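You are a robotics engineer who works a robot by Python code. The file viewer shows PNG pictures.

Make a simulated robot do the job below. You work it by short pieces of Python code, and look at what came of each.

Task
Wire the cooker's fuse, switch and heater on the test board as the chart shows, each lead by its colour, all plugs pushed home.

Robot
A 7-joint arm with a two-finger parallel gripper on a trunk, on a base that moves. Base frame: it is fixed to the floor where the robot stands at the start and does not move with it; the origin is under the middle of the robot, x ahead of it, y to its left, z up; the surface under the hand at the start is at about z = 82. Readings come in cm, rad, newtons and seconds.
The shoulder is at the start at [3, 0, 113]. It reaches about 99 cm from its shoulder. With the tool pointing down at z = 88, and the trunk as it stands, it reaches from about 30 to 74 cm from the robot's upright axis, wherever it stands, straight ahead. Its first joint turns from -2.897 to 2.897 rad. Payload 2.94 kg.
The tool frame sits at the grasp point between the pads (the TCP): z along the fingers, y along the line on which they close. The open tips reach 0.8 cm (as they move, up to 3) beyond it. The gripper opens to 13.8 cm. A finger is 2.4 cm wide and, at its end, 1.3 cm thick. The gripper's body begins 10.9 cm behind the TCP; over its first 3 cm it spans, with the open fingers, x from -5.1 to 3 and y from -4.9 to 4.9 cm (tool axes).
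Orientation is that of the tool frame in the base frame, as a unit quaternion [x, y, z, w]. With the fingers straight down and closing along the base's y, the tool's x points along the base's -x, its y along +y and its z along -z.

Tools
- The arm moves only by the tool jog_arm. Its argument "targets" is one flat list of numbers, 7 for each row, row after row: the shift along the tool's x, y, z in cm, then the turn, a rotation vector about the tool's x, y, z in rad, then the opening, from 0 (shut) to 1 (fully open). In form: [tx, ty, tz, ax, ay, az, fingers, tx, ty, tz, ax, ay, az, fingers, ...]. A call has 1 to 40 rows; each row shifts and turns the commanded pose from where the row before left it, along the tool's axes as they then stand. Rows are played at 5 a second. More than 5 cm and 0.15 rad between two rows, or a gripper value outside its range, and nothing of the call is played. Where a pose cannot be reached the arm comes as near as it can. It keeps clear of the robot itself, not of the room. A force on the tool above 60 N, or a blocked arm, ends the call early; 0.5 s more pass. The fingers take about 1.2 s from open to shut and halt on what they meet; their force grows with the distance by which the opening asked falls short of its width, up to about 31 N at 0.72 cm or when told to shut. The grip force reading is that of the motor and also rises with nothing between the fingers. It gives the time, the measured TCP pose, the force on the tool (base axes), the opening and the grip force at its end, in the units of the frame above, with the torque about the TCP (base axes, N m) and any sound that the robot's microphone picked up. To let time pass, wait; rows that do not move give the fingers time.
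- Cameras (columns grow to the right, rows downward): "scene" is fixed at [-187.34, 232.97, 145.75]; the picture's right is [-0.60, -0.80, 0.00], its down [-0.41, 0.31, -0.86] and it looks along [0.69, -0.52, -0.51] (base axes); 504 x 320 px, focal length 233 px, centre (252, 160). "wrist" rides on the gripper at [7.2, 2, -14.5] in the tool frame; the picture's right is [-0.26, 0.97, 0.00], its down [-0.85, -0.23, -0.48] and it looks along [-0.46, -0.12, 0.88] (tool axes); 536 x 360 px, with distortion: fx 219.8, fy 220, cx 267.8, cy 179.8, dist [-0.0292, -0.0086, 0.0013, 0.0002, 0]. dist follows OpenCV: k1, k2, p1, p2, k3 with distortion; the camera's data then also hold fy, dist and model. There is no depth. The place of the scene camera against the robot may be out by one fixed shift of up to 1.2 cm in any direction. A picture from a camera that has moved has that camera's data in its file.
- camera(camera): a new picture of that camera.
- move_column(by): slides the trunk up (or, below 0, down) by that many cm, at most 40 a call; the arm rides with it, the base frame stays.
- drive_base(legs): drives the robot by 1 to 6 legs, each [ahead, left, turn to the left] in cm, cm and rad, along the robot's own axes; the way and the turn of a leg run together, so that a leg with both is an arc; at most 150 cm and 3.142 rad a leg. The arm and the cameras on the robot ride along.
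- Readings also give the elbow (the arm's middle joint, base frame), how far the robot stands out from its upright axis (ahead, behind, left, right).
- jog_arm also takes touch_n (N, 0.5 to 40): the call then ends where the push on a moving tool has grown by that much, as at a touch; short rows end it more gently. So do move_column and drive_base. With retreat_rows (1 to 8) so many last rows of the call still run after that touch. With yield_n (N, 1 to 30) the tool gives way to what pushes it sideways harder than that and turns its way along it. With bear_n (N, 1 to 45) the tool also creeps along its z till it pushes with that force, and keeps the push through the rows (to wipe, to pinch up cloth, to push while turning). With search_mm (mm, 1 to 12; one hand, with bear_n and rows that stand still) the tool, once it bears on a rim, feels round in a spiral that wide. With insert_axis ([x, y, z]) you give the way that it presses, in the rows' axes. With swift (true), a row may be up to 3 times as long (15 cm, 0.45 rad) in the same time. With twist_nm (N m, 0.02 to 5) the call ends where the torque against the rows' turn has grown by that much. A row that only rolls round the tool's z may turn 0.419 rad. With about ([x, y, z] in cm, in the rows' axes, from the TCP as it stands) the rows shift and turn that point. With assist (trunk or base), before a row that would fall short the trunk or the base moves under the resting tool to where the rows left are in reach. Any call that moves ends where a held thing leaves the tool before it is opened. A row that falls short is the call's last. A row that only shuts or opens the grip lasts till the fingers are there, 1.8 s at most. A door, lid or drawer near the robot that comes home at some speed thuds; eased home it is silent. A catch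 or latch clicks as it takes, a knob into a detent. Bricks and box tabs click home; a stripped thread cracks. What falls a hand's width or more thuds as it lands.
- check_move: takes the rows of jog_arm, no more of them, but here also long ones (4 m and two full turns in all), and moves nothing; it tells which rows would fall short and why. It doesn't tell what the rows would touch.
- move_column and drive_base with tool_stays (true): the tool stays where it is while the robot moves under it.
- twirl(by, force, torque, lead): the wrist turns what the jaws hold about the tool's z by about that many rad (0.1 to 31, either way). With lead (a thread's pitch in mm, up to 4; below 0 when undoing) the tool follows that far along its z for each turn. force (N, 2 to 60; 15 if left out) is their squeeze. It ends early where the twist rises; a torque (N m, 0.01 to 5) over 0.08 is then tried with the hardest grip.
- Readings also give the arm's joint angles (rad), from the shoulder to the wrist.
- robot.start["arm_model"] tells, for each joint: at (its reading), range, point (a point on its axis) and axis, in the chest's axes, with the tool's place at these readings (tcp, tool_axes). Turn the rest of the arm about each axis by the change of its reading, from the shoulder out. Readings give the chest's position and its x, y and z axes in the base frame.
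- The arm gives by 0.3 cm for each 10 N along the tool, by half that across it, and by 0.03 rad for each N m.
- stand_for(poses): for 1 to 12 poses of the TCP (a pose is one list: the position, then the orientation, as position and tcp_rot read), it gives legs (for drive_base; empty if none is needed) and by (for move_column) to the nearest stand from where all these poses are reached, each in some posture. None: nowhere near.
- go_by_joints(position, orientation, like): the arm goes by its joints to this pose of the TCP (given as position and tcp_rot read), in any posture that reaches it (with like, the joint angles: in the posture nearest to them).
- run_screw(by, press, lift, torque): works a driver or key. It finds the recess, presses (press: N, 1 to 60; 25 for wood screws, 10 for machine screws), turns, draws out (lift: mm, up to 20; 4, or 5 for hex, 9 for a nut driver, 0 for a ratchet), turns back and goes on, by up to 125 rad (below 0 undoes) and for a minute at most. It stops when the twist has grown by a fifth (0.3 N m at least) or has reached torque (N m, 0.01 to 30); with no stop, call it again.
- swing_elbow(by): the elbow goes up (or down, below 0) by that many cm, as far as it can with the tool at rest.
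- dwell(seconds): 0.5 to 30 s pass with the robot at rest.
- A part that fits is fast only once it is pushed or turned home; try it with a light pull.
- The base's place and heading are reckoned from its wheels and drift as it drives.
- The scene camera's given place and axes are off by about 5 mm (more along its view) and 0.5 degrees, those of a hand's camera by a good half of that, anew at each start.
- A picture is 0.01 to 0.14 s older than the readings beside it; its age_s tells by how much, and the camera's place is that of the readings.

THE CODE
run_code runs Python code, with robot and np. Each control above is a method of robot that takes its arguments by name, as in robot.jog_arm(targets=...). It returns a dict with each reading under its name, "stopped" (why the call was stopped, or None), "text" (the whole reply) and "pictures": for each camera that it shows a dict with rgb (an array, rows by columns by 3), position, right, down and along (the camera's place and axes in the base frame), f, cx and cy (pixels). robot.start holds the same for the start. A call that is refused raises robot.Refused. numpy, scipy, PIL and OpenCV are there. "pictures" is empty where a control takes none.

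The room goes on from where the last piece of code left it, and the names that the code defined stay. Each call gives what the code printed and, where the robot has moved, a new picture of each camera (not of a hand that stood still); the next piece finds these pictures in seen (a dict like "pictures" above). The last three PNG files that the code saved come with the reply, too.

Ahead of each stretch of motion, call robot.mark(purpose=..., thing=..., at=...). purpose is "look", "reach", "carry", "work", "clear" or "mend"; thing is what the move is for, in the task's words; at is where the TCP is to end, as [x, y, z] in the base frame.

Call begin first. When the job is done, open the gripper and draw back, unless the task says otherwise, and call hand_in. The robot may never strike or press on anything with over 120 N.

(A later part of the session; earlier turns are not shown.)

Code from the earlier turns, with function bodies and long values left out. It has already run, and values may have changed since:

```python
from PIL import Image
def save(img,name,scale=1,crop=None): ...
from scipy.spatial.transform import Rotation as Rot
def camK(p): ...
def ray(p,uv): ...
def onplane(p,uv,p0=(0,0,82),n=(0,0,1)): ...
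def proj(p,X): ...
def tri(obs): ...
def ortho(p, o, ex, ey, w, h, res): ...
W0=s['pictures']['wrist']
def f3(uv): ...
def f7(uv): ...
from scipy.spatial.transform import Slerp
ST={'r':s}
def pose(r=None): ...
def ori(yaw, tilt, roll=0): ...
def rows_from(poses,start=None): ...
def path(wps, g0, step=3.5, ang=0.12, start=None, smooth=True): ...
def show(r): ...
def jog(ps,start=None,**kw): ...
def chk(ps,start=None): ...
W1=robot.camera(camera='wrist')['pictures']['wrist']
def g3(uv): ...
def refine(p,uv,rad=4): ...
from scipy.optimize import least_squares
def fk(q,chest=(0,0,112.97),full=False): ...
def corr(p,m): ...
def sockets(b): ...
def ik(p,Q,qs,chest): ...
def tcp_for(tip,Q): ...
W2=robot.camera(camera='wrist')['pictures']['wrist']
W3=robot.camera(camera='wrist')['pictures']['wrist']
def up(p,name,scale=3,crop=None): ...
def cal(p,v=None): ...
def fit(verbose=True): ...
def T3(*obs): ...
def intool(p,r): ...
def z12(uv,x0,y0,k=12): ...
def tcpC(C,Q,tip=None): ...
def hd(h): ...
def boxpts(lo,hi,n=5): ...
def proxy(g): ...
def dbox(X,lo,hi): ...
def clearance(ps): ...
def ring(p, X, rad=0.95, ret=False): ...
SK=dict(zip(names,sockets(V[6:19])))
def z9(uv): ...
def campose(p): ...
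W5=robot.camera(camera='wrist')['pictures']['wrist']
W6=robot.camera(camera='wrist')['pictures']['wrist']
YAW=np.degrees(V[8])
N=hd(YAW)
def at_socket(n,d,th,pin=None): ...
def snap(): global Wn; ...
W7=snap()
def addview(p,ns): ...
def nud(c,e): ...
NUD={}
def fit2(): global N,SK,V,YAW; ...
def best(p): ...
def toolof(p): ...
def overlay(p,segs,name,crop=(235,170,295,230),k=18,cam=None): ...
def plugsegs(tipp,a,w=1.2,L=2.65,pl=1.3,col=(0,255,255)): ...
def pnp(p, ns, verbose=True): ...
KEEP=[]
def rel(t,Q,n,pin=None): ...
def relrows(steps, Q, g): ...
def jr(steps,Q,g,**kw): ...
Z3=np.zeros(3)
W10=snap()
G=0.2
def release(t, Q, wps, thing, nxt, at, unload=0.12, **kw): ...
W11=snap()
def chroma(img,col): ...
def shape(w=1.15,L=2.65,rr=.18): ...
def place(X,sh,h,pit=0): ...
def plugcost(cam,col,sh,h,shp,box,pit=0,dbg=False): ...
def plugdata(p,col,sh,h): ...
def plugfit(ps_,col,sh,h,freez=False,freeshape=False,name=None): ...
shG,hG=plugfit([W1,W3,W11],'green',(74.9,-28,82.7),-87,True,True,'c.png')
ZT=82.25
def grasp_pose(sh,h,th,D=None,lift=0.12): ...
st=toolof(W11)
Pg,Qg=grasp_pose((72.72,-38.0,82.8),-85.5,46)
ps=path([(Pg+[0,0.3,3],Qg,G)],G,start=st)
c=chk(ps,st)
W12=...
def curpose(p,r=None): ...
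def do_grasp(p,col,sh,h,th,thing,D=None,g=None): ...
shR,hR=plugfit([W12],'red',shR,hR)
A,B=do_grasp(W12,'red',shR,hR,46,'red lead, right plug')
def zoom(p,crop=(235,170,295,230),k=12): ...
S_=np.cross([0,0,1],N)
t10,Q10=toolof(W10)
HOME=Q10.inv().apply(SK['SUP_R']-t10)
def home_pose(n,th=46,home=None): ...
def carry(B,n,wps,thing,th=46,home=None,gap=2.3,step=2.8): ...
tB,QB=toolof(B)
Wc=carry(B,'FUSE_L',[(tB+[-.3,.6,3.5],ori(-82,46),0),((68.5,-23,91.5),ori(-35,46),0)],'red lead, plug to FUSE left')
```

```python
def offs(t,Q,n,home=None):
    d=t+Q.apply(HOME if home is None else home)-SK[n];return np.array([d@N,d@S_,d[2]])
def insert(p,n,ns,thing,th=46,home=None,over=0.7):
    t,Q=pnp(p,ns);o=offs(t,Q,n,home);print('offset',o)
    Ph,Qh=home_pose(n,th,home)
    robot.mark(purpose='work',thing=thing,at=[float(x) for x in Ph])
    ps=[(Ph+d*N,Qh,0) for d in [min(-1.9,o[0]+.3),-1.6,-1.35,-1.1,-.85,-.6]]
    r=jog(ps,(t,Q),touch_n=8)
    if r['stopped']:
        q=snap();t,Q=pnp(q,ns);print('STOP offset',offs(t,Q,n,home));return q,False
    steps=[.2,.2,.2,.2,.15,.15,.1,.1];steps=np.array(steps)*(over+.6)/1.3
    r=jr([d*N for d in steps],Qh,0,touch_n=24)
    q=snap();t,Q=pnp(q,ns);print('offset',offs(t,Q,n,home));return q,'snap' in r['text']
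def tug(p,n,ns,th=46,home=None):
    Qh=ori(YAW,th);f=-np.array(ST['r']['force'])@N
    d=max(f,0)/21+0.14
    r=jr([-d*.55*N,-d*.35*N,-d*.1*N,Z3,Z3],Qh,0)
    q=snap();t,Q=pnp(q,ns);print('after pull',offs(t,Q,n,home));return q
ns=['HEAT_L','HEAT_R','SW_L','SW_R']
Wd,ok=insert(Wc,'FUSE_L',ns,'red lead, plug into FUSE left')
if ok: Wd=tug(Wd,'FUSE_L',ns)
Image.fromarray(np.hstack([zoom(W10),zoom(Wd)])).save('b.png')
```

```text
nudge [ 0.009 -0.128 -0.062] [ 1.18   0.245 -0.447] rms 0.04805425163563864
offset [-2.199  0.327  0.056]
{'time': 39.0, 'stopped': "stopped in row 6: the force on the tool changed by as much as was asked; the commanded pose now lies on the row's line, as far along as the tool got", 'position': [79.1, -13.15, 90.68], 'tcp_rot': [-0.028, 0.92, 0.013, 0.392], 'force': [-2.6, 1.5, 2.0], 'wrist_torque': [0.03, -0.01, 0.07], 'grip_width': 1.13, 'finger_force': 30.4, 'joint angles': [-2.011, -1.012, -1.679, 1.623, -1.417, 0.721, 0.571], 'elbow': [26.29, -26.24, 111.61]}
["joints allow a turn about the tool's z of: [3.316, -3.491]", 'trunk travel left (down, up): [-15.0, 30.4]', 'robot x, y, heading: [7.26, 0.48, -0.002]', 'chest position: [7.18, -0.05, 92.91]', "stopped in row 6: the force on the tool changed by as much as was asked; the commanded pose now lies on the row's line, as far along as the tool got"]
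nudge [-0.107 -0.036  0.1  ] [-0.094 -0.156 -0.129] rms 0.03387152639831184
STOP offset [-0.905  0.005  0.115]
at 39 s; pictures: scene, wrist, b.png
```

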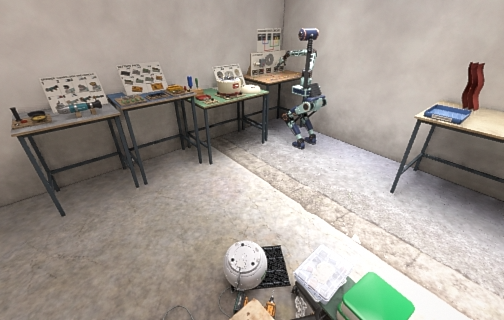

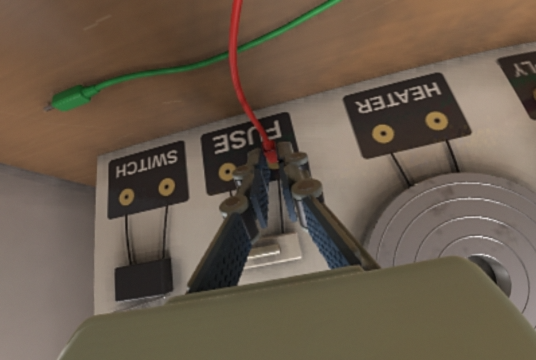

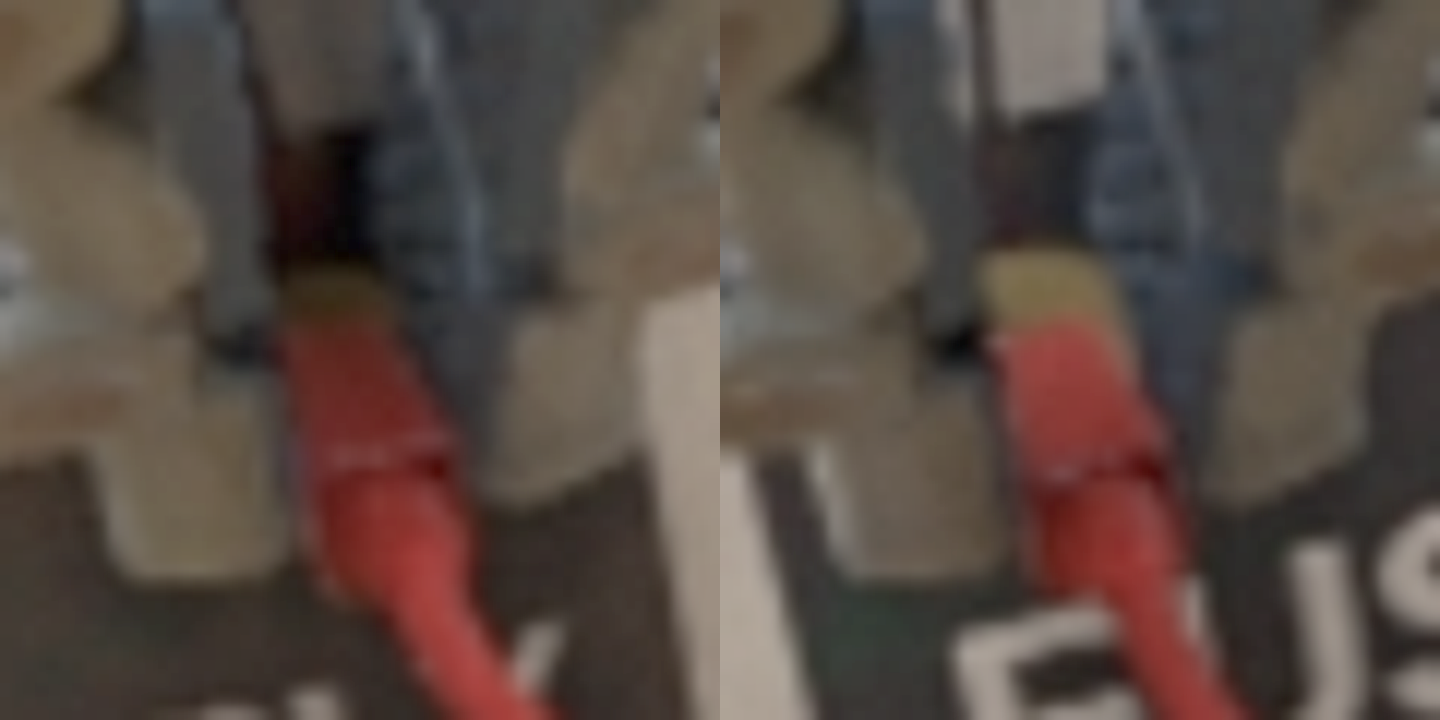

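```python
Qh=ori(YAW,46)
steps=[.15*N+.06*S_+[0,0,.13]]+[d*N for d in(.2,.2,.2,.2,.15,.15,.1,.1)]
r=jr(steps,Qh,0,touch_n=22)
Wd=snap();t,Q=pnp(Wd,ns);print(offs(t,Q,'FUSE_L'))
if 'snap' in r['text']: Wd=tug(Wd,'FUSE_L',ns)
Image.fromarray(np.hstack([zoom(W10),zoom(Wd)])).save('b.png')
```

```text
{'time': 41.3, 'stopped': None, 'position': [79.59, -13.18, 90.69], 'tcp_rot': [-0.027, 0.923, 0.011, 0.383], 'force': [-19.8, -0.8, 3.9], 'wrist_torque': [-0.04, 0.41, 0.07], 'grip_width': 1.13, 'finger_force': 31.0, 'joint angles': [-2.046, -1.021, -1.688, 1.578, -1.395, 0.752, 0.543], 'elbow': [27.38, -25.69, 111.88]}
["joints allow a turn about the tool's z of: [3.316, -3.491]", 'trunk travel left (down, up): [-15.0, 30.4]', 'robot x, y, heading: [7.24, 0.48, -0.002]', 'chest position: [7.02, 0.06, 93.01]', 'heard: snap']
nudge [-0.068  0.008 -0.036] [-0.062  0.167  0.608] rms 0.04421267106766578
[-0.359  0.02   0.127]
{'time': 42.4, 'stopped': None, 'position': [79.6, -13.24, 90.61], 'tcp_rot': [-0.027, 0.919, 0.013, 0.392], 'force': [3.0, 2.2, 2.1], 'wrist_torque': [0.05, -0.12, 0.09], 'grip_width': 1.13, 'finger_force': 31.3, 'joint angles': [-2.025, -1.018, -1.686, 1.604, -1.412, 0.723, 0.562], 'elbow': [26.97, -26.22, 111.48]}
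['mean force: [2.41, 1.01, 1.68]', "joints allow a turn about the tool's z of: [3.316, -3.491]", 'trunk travel left (down, up): [-15.0, 30.4]', 'robot x, y, heading: [7.26, 0.48, -0.002]', 'chest position: [7.26, 0.07, 93.04]']
nudge [-0.09   0.     0.095] [ 1.079 -0.088 -0.509] rms 0.052899104561207826
after pull [-0.375  0.013  0.101]
at 42 s; pictures: scene, wrist, b.png
```

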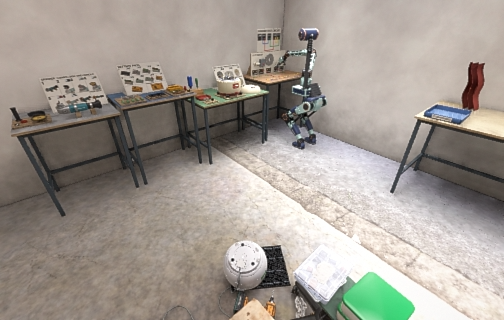

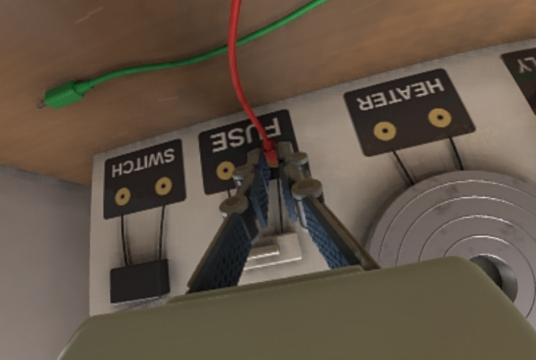

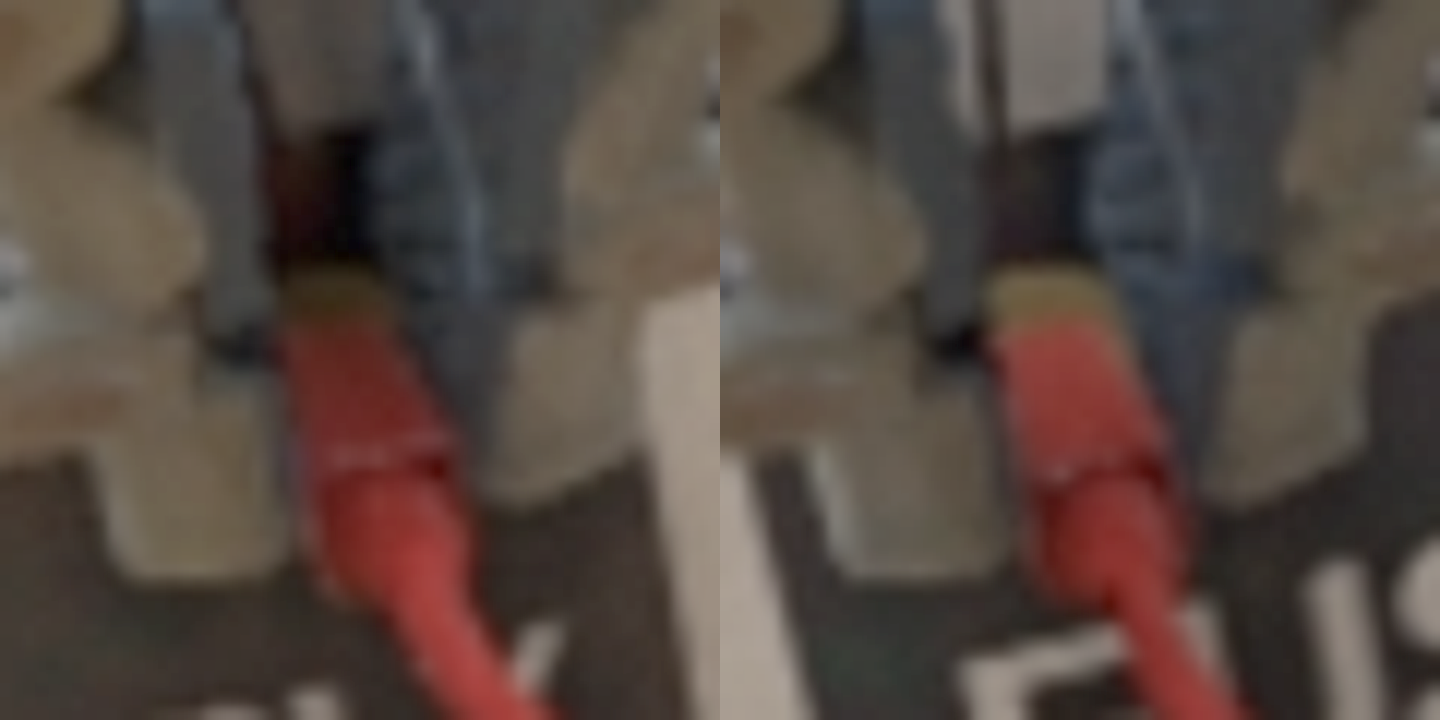

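```python
PLUGGED=['SUP_R','FUSE_L']
t,Q=toolof(Wd)
shG,hG=plugfit([W11,Wc,Wd],'green',shG,hG,name='c.png')
Pg,Qg=grasp_pose(shG,hG,37);clearance([(Pg,Qg,G)])
r=release(t,Q,[((74,-19,93.5),ori(-40,41),G),(Pg+[0,0.2,3.2],Qg,G)],'red lead, plug in FUSE left','green lead, right plug',Pg)
We=snap();KEEP.append(We);up(We,'a.png')
```

```text
green shoulder [ 75.171 -28.283  82.8  ] heading -85.2 shape [1.02 2.7 ] cost 18.8
clear: [('tip-table', -0.2), ('body-fs', 2.3), ('link-fs', 2.7), ('cam-fs', 2.9), ('wrist-fs', 2.9), ('cam-FUSE_L', 2.9), ('cam-heater', 3.0)]
clear: [('tip-FUSE_L', 1.5), ('body-fs', 2.3), ('link-fs', 2.7), ('tip-fs', 2.7), ('cam-fs', 2.9), ('cam-heater', 3.0), ('wrist-heater', 3.0)]
every row is in reach
{'time': 46.8, 'stopped': None, 'position': [74.85, -25.22, 88.15], 'tcp_rot': [0.641, 0.699, -0.217, 0.231], 'force': [-0.1, -0.3, 0.0], 'wrist_torque': [0.01, 0.04, -0.03], 'grip_width': 2.79, 'finger_force': 0.1, 'joint angles': [-2.585, -1.031, -2.114, 0.958, -1.464, 1.607, 1.717], 'elbow': [38.82, -14.36, 109.76]}
["joints allow a turn about the tool's z of: [1.222, -4.712]", 'trunk travel left (down, up): [-15.0, 30.4]', 'robot x, y, heading: [7.25, 0.48, -0.002]', 'chest position: [7.26, 0.07, 93.01]']
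at 47 s; pictures: scene, wrist, c.png, a.png
```

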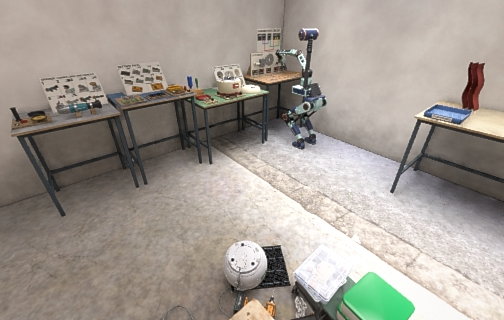

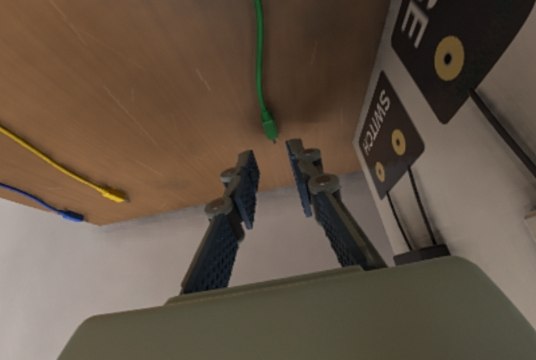

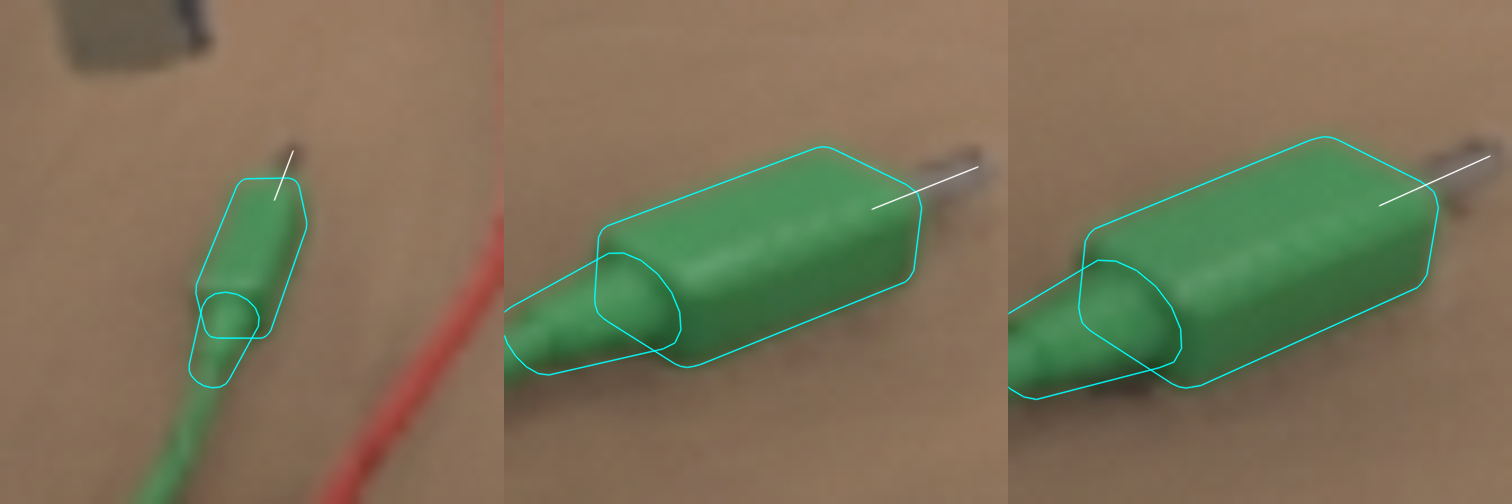

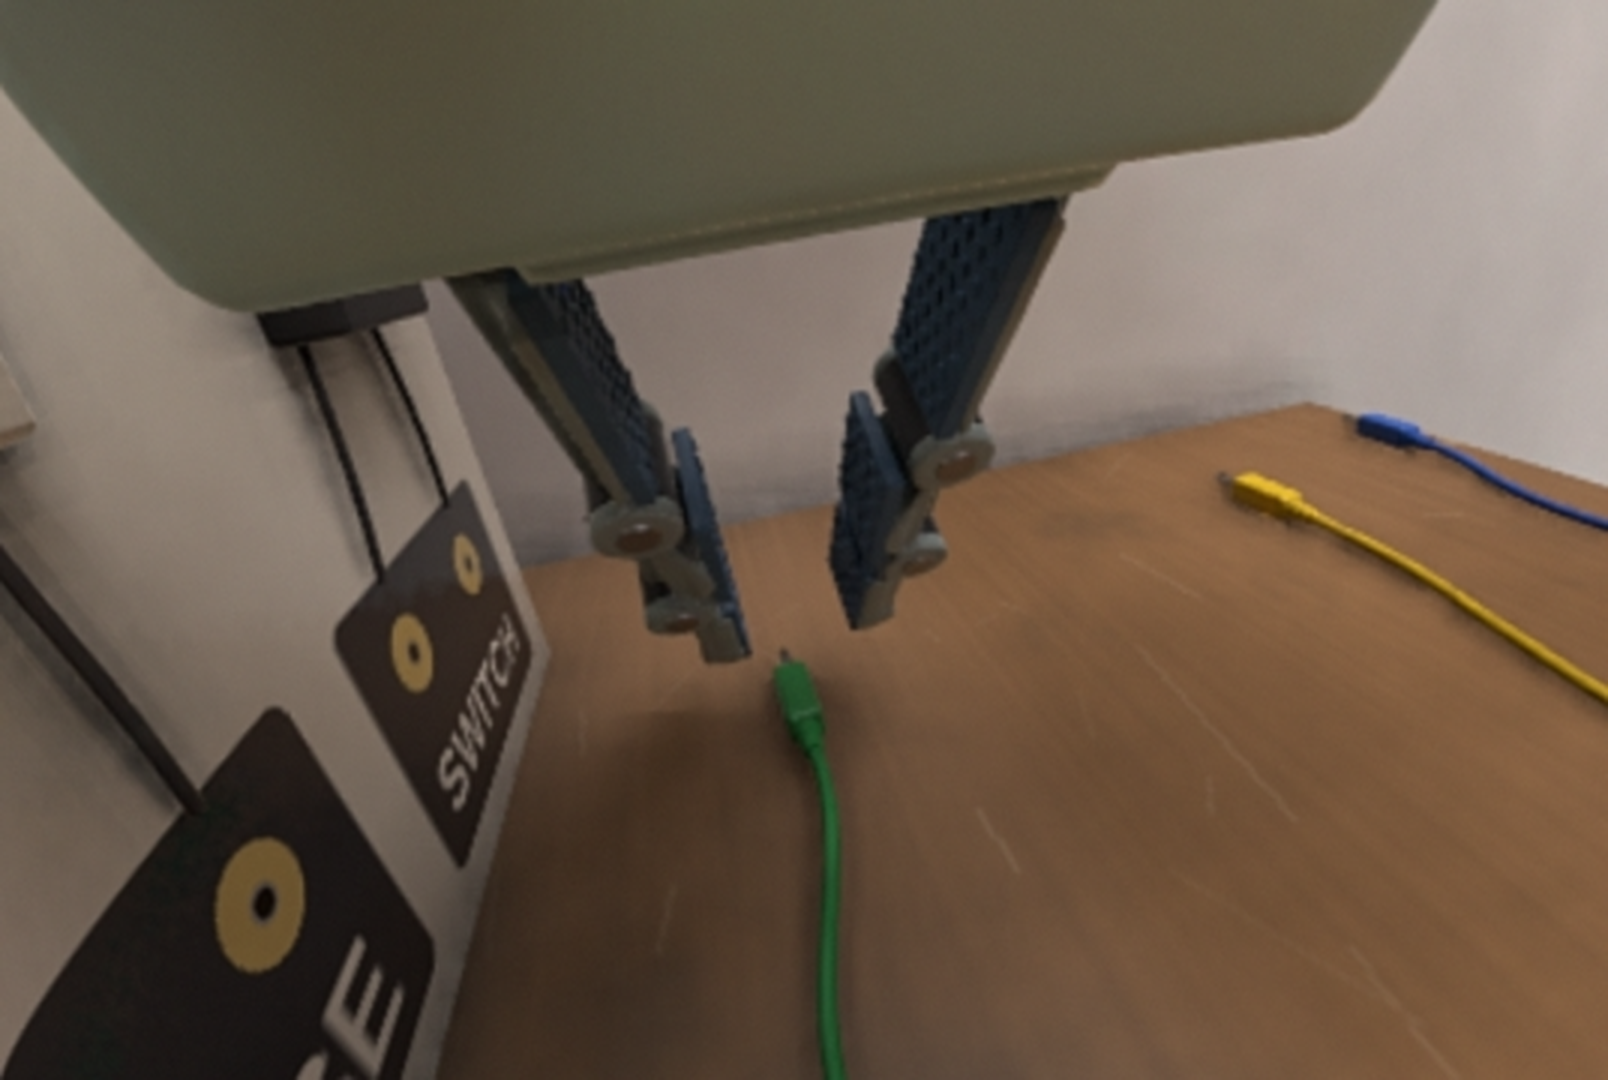

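```python
pnp(We,['FUSE_R','SW_L','SW_R'])
sh1,h1=plugfit([We],'green',shG,hG)
shG2=(sh1+shG)/2
def grasp_pose(sh,h,th,D=None,lift=0.08):
    D=D or (2.15 if th>43 else 2.25)
    Q=ori(h,th);C=np.array(sh,float)-D*hd(h);C[2]=ZT+lift;return tcpC(C,Q),Q
A,B=do_grasp(We,'green',shG2,hG,37,'green lead, right plug')
def inhand(A,B,col,sh,h,th):
    sA,hA=plugfit([A],col,sh,h,name='c.png')
    tA,QA=toolof(A);Q=ori(h,th)
    v1=Q.inv().apply(sA-tA);v2=Q.inv().apply(np.array(sh)-(tA+np.array(ST['r']['position']))/2)
    print('in hand (along,side,up): from picture',ori(0,th).apply(v1),'from poses',ori(0,th).apply(v2))
    w=ori(0,th).apply((v1+v2)/2);w+=[.08,0,-.06];w[1]=-0.035
    print('home',w);return ori(0,th).inv().apply(w)
try:
    pnp(A,['SW_L','SW_R']);NUD[id(B)]=NUD[id(A)]
except Exception as e: print(e)
HG=inhand(A,B,'green',shG,hG,37)
Image.fromarray(np.hstack([zoom(A),zoom(B)])).save('a.png')
```

```text
nudge [-0.174 -0.062  0.122] [-3.17  -0.089  0.605] rms 0.17806703369950005
green shoulder [ 75.161 -28.307  82.8  ] heading -85.5 shape [1.02 2.7 ] cost 4.8
{'time': 48.9, 'stopped': None, 'position': [75.02, -25.22, 85.2], 'tcp_rot': [0.645, 0.696, -0.215, 0.23], 'force': [-0.2, 0.3, -0.8], 'wrist_torque': [-0.02, 0.0, 0.01], 'grip_width': 2.79, 'finger_force': 0.1, 'joint angles': [-2.576, -1.063, -2.122, 0.997, -1.478, 1.571, 1.772], 'elbow': [38.85, -14.92, 108.91]}
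["joints allow a turn about the tool's z of: [1.222, -4.712]", 'trunk travel left (down, up): [-15.0, 30.4]', 'robot x, y, heading: [7.25, 0.48, -0.002]', 'chest position: [7.26, 0.06, 93.01]']
at [ 75.046 -25.348  85.102] aim [ 74.927 -25.466  85.105]
{'time': 49.6, 'stopped': None, 'position': [75.03, -25.24, 85.2], 'tcp_rot': [0.645, 0.696, -0.215, 0.233], 'force': [0.3, -0.7, 0.0], 'wrist_torque': [-0.03, -0.01, 0.03], 'grip_width': 1.1, 'finger_force': 31.3, 'joint angles': [-2.574, -1.061, -2.122, 1.004, -1.48, 1.567, 1.778], 'elbow': [38.85, -14.92, 108.91]}
['mean force: [-0.06, 0.03, 0.04]', "joints allow a turn about the tool's z of: [1.222, -4.712]", 'trunk travel left (down, up): [-15.0, 30.4]', 'robot x, y, heading: [7.25, 0.48, -0.002]', 'chest position: [7.25, 0.06, 93.0]']
at [ 74.996 -25.267  85.074]
nudge [-0.08  -0.252  0.064] [ 0.199  0.003 -0.146] rms 0.04259629712438848
green shoulder [ 75.239 -28.351  82.8  ] heading -85.6 shape [1.02 2.7 ] cost 12.2
in hand (along,side,up): from picture [ 2.765  0.044 -2.363] from poses [ 2.868 -0.068 -2.381]
home [ 2.896 -0.035 -2.432]
at 50 s; pictures: scene, wrist, c.png, a.png
```

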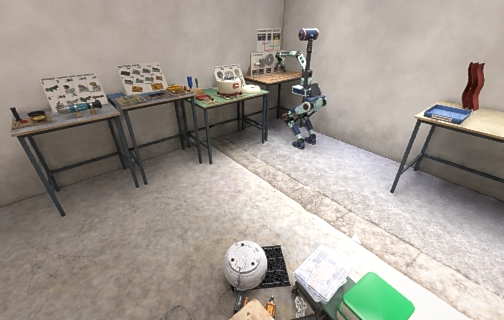

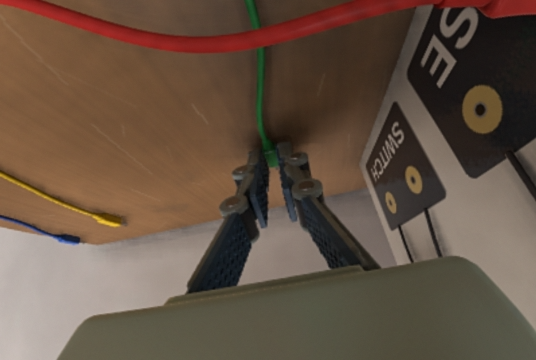

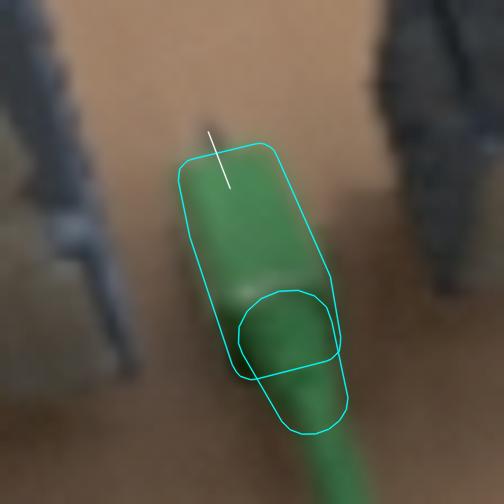

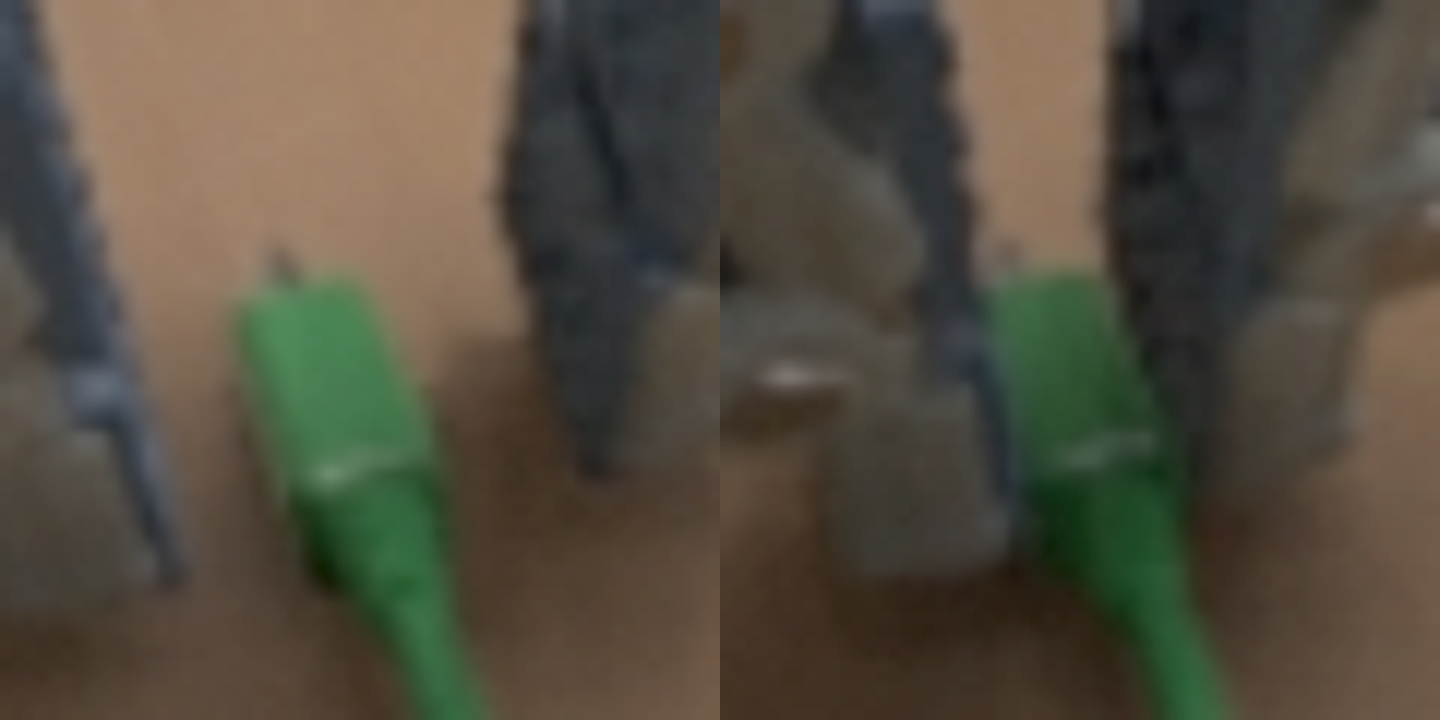

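```python
print(tri([(best(W0),f3((1092,700))),(best(W1),g3((450,942))),(best(W3),g3((225,657)))]))
Image.fromarray(ortho(best(W2),(80,42,82.55),(0,-1,0),(-1,0,0),76,16,20)).save('a.png')
for y,x,h in[(34,70.8,93),(31,70.8,93),(28,71,95),(25,71.6,105),(22,72.4,100),(19,72.8,90),(16,72.6,82)]:
    for th in(40,46):
        Pg,Qg=grasp_pose((x,y,82.8),h,th);print(y,th,end=' ');clearance([(Pg+[0,0,.3],Qg,G),(Pg+[0,0,3],Qg,G)])
for y,x,h in[(28,71,95),(22,72.4,100)]:
    Pg,Qg=grasp_pose((x,y,82.8),h,42)
    tB,QB=toolof(B);chk([(tB+[0,0,6],QB,0),home_pose('SW_R',37,HG)+(0,),((72,-25,96),ori(0,40),G),((70,5,95),ori(45,42),G),(Pg+[0,0,3],Qg,G),(Pg,Qg,G)],(tB,QB))
```

```text
(array([74.968, 25.71 , 98.236]), [0.167, 0.017, 0.15])
34 40 clear: [('body-bulb', -2.1), ('link-bulb', -1.9), ('tip-table', 0.1), ('body-supply', 0.6), ('wrist-supply', 1.0), ('wrist-bulb', 2.4), ('tip-bulb', 3.1)]
34 46 clear: [('body-bulb', -2.1), ('link-bulb', -0.9), ('tip-table', 0.1), ('body-supply', 0.6), ('wrist-supply', 1.0), ('link-supply', 2.6), ('wrist-bulb', 3.3)]
31 40 clear: [('body-bulb', -1.2), ('link-bulb', -0.0), ('tip-table', 0.1), ('body-supply', 0.8), ('wrist-supply', 1.2), ('link-supply', 1.2), ('tip-bulb', 3.1)]
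31 46 clear: [('body-bulb', -0.1), ('tip-table', 0.1), ('body-supply', 0.8), ('link-bulb', 0.9), ('link-supply', 1.2), ('wrist-supply', 1.2), ('tip-bulb', 3.5)]
28 40 clear: [('tip-table', 0.1), ('body-supply', 0.2), ('wrist-supply', 0.6), ('link-supply', 0.8), ('body-bulb', 1.3), ('link-bulb', 1.7), ('wrist-heater', 2.6)]
28 46 clear: [('tip-table', 0.1), ('body-supply', 0.2), ('wrist-supply', 0.6), ('link-supply', 0.7), ('wrist-heater', 2.5), ('link-bulb', 2.5), ('body-heater', 2.6)]
25 40 clear: [('body-supply', -2.3), ('wrist-supply', -1.9), ('link-supply', -1.6), ('wrist-heater', -1.2), ('wrist-board', -0.2), ('tip-table', 0.1), ('body-heater', 0.7)]
25 46 clear: [('body-supply', -2.3), ('wrist-supply', -1.9), ('link-supply', -1.5), ('wrist-heater', -1.2), ('wrist-board', -0.7), ('body-heater', -0.6), ('tip-table', 0.1)]
22 40 clear: [('body-supply', -1.6), ('link-supply', -1.2), ('wrist-heater', -0.7), ('wrist-supply', -0.7), ('body-heater', -0.1), ('tip-table', 0.1), ('link-SUP_R', 1.1)]
22 46 clear: [('body-supply', -1.5), ('link-supply', -1.2), ('wrist-heater', -1.0), ('body-heater', -0.3), ('tip-table', 0.1), ('link-SUP_R', 0.5), ('wrist-board', 1.1)]
19 40 clear: [('link-SUP_R', -0.3), ('body-supply', -0.2), ('tip-table', 0.1), ('link-supply', 0.2), ('tip-SUP_R', 0.4), ('tip-supply', 2.0), ('body-heater', 2.3)]
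19 46 clear: [('link-SUP_R', -0.2), ('body-supply', -0.1), ('tip-table', 0.1), ('link-supply', 0.2), ('tip-SUP_R', 0.4), ('tip-supply', 2.2), ('body-heater', 2.3)]
16 40 clear: [('tip-table', 0.1), ('tip-SUP_R', 1.1), ('link-supply', 1.3), ('body-supply', 1.6), ('link-SUP_R', 1.7), ('tip-supply', 3.2), ('body-heater', 3.4)]
16 46 clear: [('tip-table', 0.1), ('tip-SUP_R', 1.1), ('link-supply', 1.6), ('link-SUP_R', 1.8), ('body-supply', 2.9), ('tip-supply', 3.5), ('body-heater', 3.6)]
every row is in reach
every row is in reach
at 50 s; pictures: scene, wrist, a.png
```

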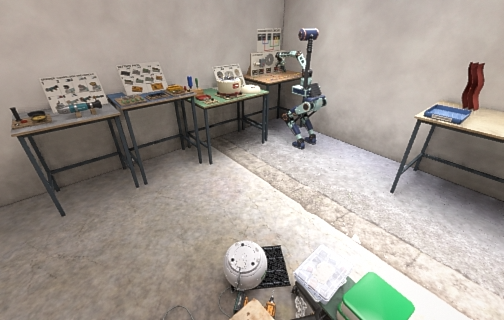

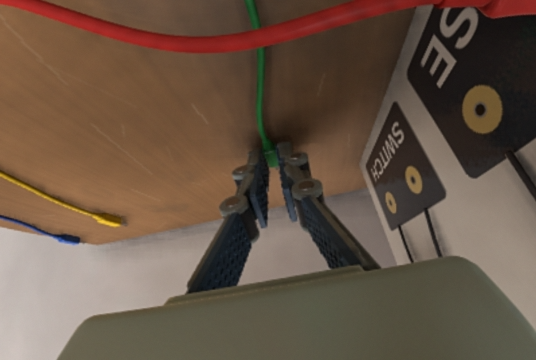

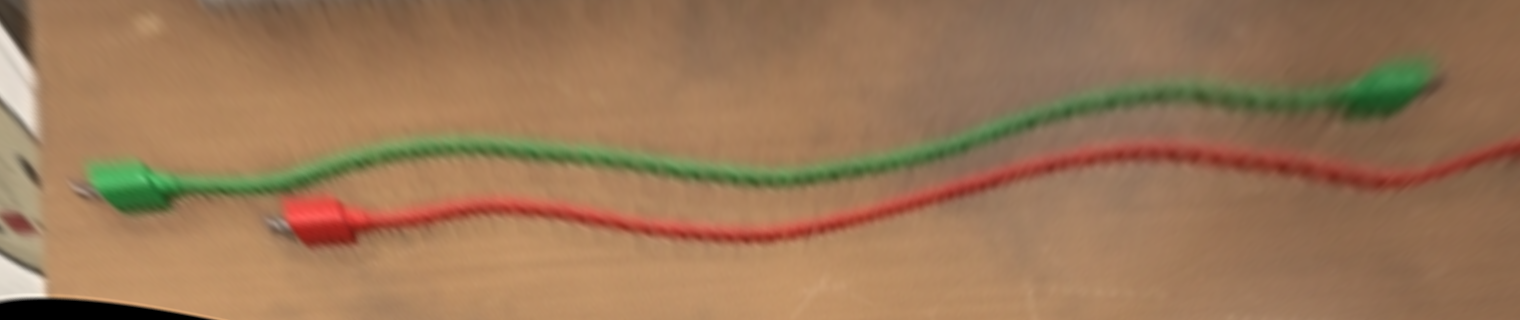

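```python
tB,QB=toolof(B)
Wc=carry(B,'SW_R',[(tB+[-.6,-.6,3.2],ori(-82,37),0),((69.5,-31,90),ori(-55,37),0),((66.5,-34,90.8),ori(-18,37),0)],'green lead, plug to SWITCH right',th=37,home=HG)
up(Wc,'a.png')
Image.fromarray(np.hstack([zoom(B),zoom(Wc)])).save('b.png')
```

```text
clear: [('tip-board', 2.8), ('tip-fs', 3.0), ('tip-table', 3.8), ('link-fs', 4.9), ('body-fs', 5.3), ('link-board', 7.0), ('body-board', 7.1)]
clear: [('tip-board', 0.5), ('tip-fs', 1.2), ('link-fs', 2.6), ('link-board', 4.7), ('body-fs', 5.0), ('tip-table', 5.2), ('body-board', 5.7)]
every row is in reach
{'time': 53.5, 'stopped': None, 'position': [79.06, -29.33, 90.49], 'tcp_rot': [-0.029, 0.947, 0.009, 0.319], 'force': [0.1, 1.1, -0.2], 'wrist_torque': [-0.02, -0.04, 0.02], 'grip_width': 1.1, 'finger_force': 30.9, 'joint angles': [-2.026, -1.183, -1.607, 1.138, -1.187, 1.051, -0.024], 'elbow': [28.16, -28.51, 106.52]}
["joints allow a turn about the tool's z of: [3.491, -2.967]", 'trunk travel left (down, up): [-15.0, 30.4]', 'robot x, y, heading: [7.25, 0.48, -0.002]', 'chest position: [7.25, 0.06, 93.01]']
at 53 s; pictures: scene, wrist, a.png, b.png
```

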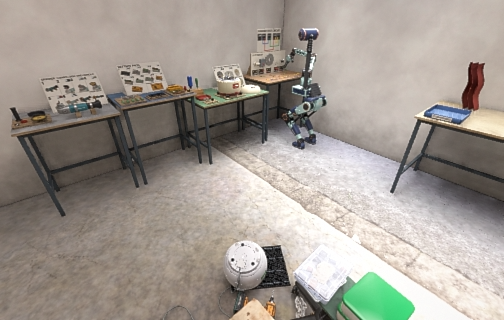

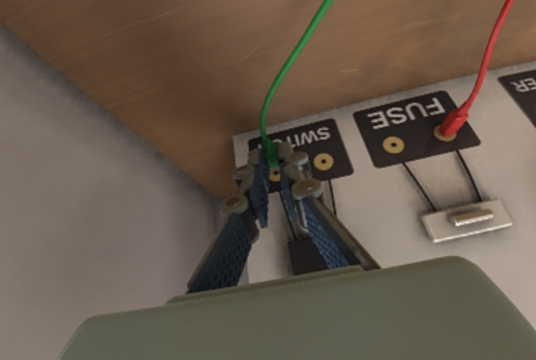

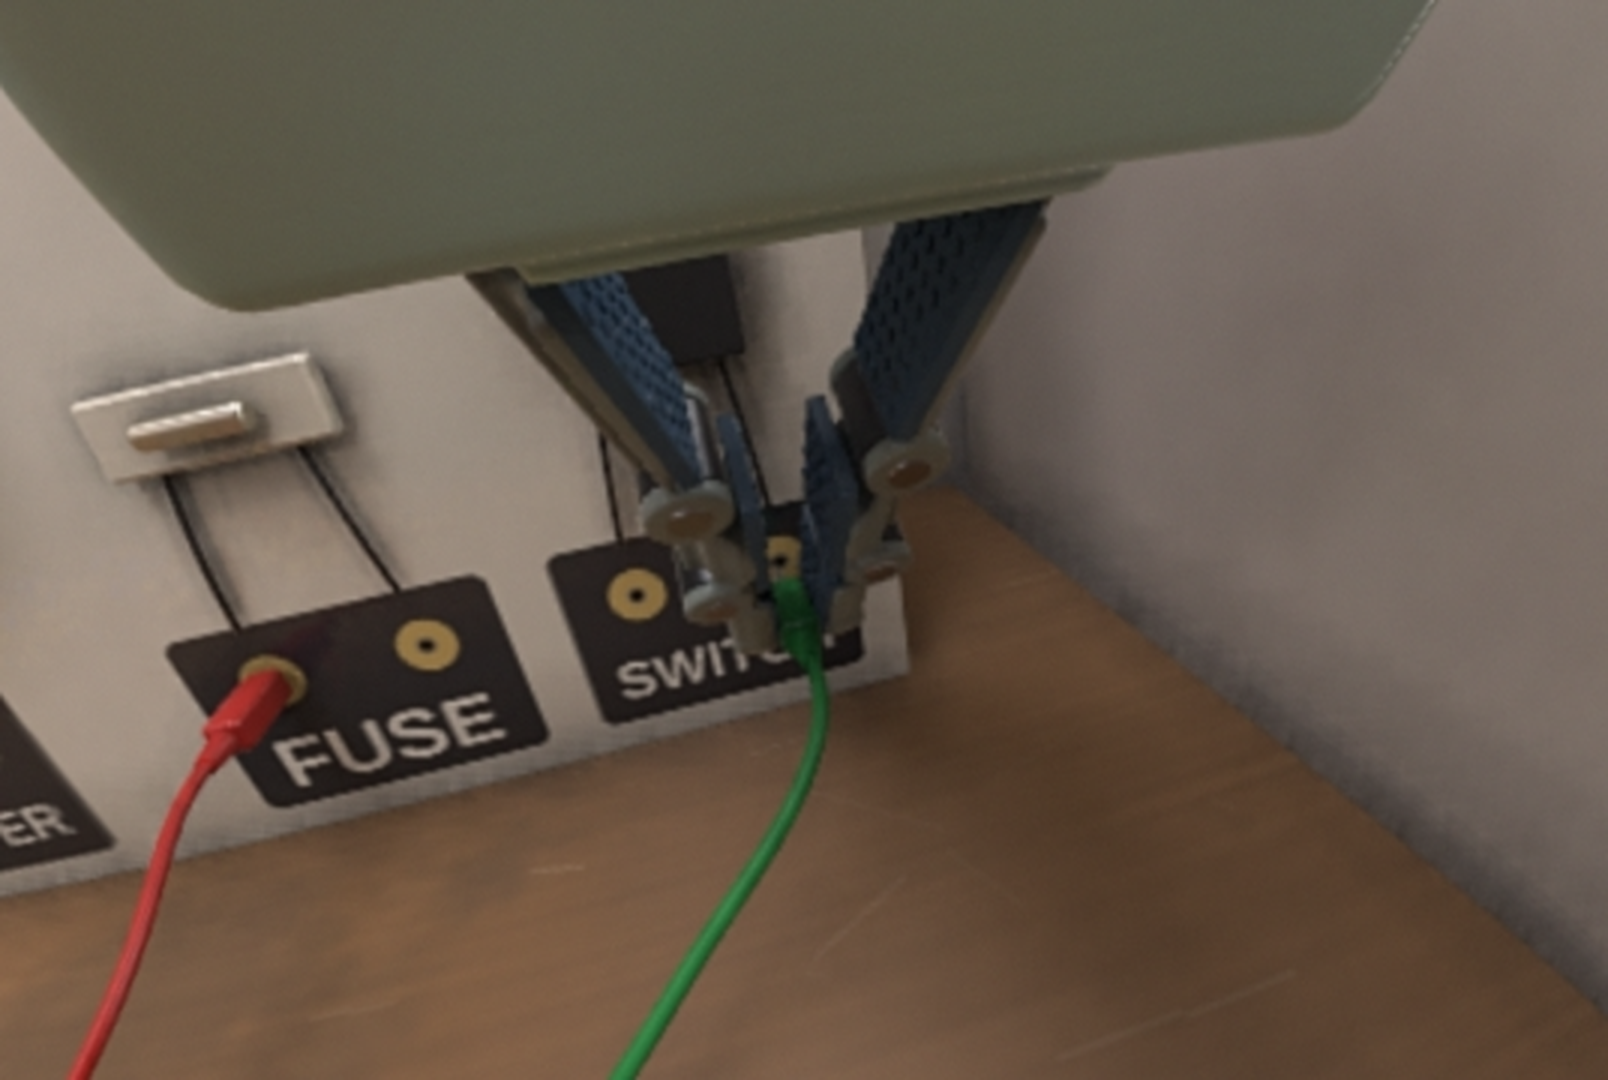

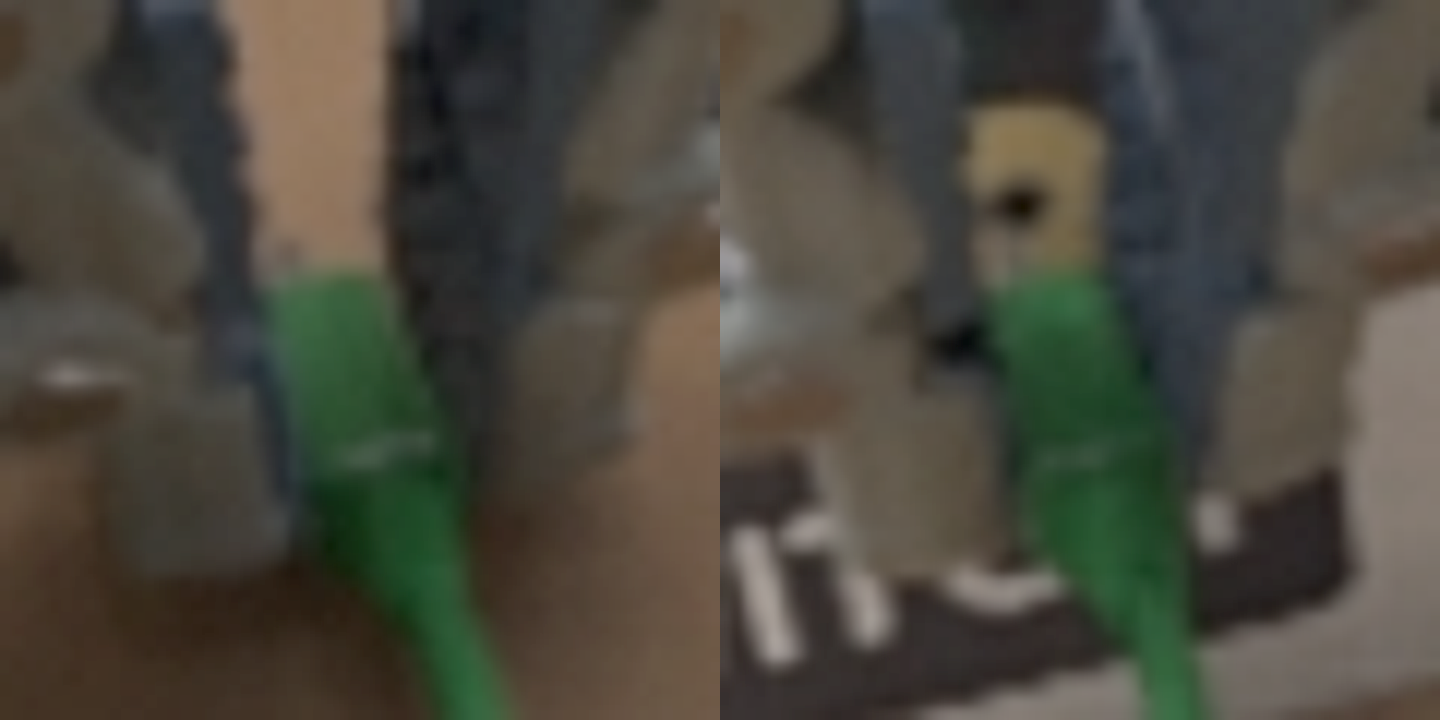

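```python
def hole(p,n):
    uv=proj(best(p),SK[n])[0];img=p['rgb'].astype(float)[...,0]
    for it in range(5):
        x0,y0=np.round(uv).astype(int);yy,xx=np.mgrid[y0-4:y0+5,x0-4:x0+5];pa=img[yy,xx];d=np.hypot(xx-uv[0],yy-uv[1])
        lo=pa[d<2.5].min();hi=np.percentile(pa[d<4],75);w=np.clip((hi*.6+lo*.4)-pa,0,None)*np.clip(3.0-d,0,1)
        uv=np.array([(w*xx).sum(),(w*yy).sum()])/w.sum()
    return uv
def pnp(p,ns,verbose=True,tgt=None):
    uv=[ring(p,SK[n]) for n in ns];S=[SK[n] for n in ns];sg=[.1]*len(ns)
    def solve():
        f=lambda x:np.r_[((proj(nud(cal(p),x),np.array(S))-np.array(uv))/np.array(sg)[:,None]).ravel(),x[:3]/0.1,x[3:]/0.0012]
        o=least_squares(f,np.zeros(6),loss='soft_l1',f_scale=2,x_scale='jac');NUD[id(p)]=o.x;return o
    o=solve();KEEP.append(p)
    if tgt:
        h_=hole(p,tgt);e=h_-proj(best(p),SK[tgt])[0];print('hole px off',e)
        if np.linalg.norm(e)<1.5: uv.append(h_);S.append(SK[tgt]);sg.append(.3);o=solve()
    if verbose: print('nudge',o.x[:3],o.x[3:]*1000,'rms',np.sqrt(np.mean(o.fun[:-6]**2))*.1)
    return toolof(p)
def insert(p,n,ns,thing,th=46,home=None,over=0.75):
    t,Q=pnp(p,ns,tgt=n);o=offs(t,Q,n,home);print('offset',o)
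    Ph,Qh=home_pose(n,th,home)
    robot.mark(purpose='work',thing=thing,at=[float(x) for x in Ph])
    ps=[(Ph+d*N,Qh,0) for d in [min(-1.85,o[0]+.3),-1.6,-1.35,-1.1,-.9,-.75]]
    r=jog(ps,(t,Q),touch_n=9)
    q=snap();t,Q=pnp(q,ns);o=offs(t,Q,n,home);print('entered',o)
    if o[0]<-1.12: print('NOT IN');return q,False
    F=np.array(r['force']);lat=(F@S_)*S_+[0,0,F[2]];lat=np.clip(lat*.03,-.12,.12)*(np.linalg.norm(lat)>1.5)
    tot=over+(-o[0] if r['stopped'] else .75)
    steps=np.array([.2,.25,.25,.2,.2,.15,.15,.1]);steps*=tot/steps.sum()
    r=jr([d*N+(lat if i==0 else 0) for i,d in enumerate(steps)],Qh,0,touch_n=23)
    q=snap();t,Q=pnp(q,ns);print('offset',offs(t,Q,n,home));return q,'snap' in r['text']
ns=['SW_L','FUSE_R']
Wd,ok=insert(Wc,'SW_R',ns,'green lead, plug into SWITCH right',37,HG)
if ok: Wd=tug(Wd,'SW_R',ns,37,HG)
Image.fromarray(np.hstack([zoom(Wc),zoom(Wd)])).save('b.png')
```

```text
hole px off [-0.02  -0.148]
nudge [-0.037 -0.171  0.08 ] [-0.132 -0.156 -0.214] rms 0.02718312035268927
offset [-2.155  0.242 -0.033]
{'time': 55.0, 'stopped': None, 'position': [80.12, -29.51, 90.62], 'tcp_rot': [-0.028, 0.949, 0.011, 0.314], 'force': [-4.1, 0.6, -1.5], 'wrist_torque': [0.02, 0.16, 0.01], 'grip_width': 1.1, 'finger_force': 30.8, 'joint angles': [-2.082, -1.194, -1.616, 1.047, -1.18, 1.084, -0.063], 'elbow': [29.69, -27.63, 105.93]}
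["joints allow a turn about the tool's z of: [3.491, -2.967]", 'trunk travel left (down, up): [-15.0, 30.4]', 'robot x, y, heading: [7.25, 0.48, -0.002]', 'chest position: [7.23, 0.06, 93.0]']
nudge [-0.263 -0.033  0.069] [-0.223  0.048  0.429] rms 0.044822651764332665
entered [-1.125 -0.003  0.055]
NOT IN
at 55 s; pictures: scene, wrist, b.png
```

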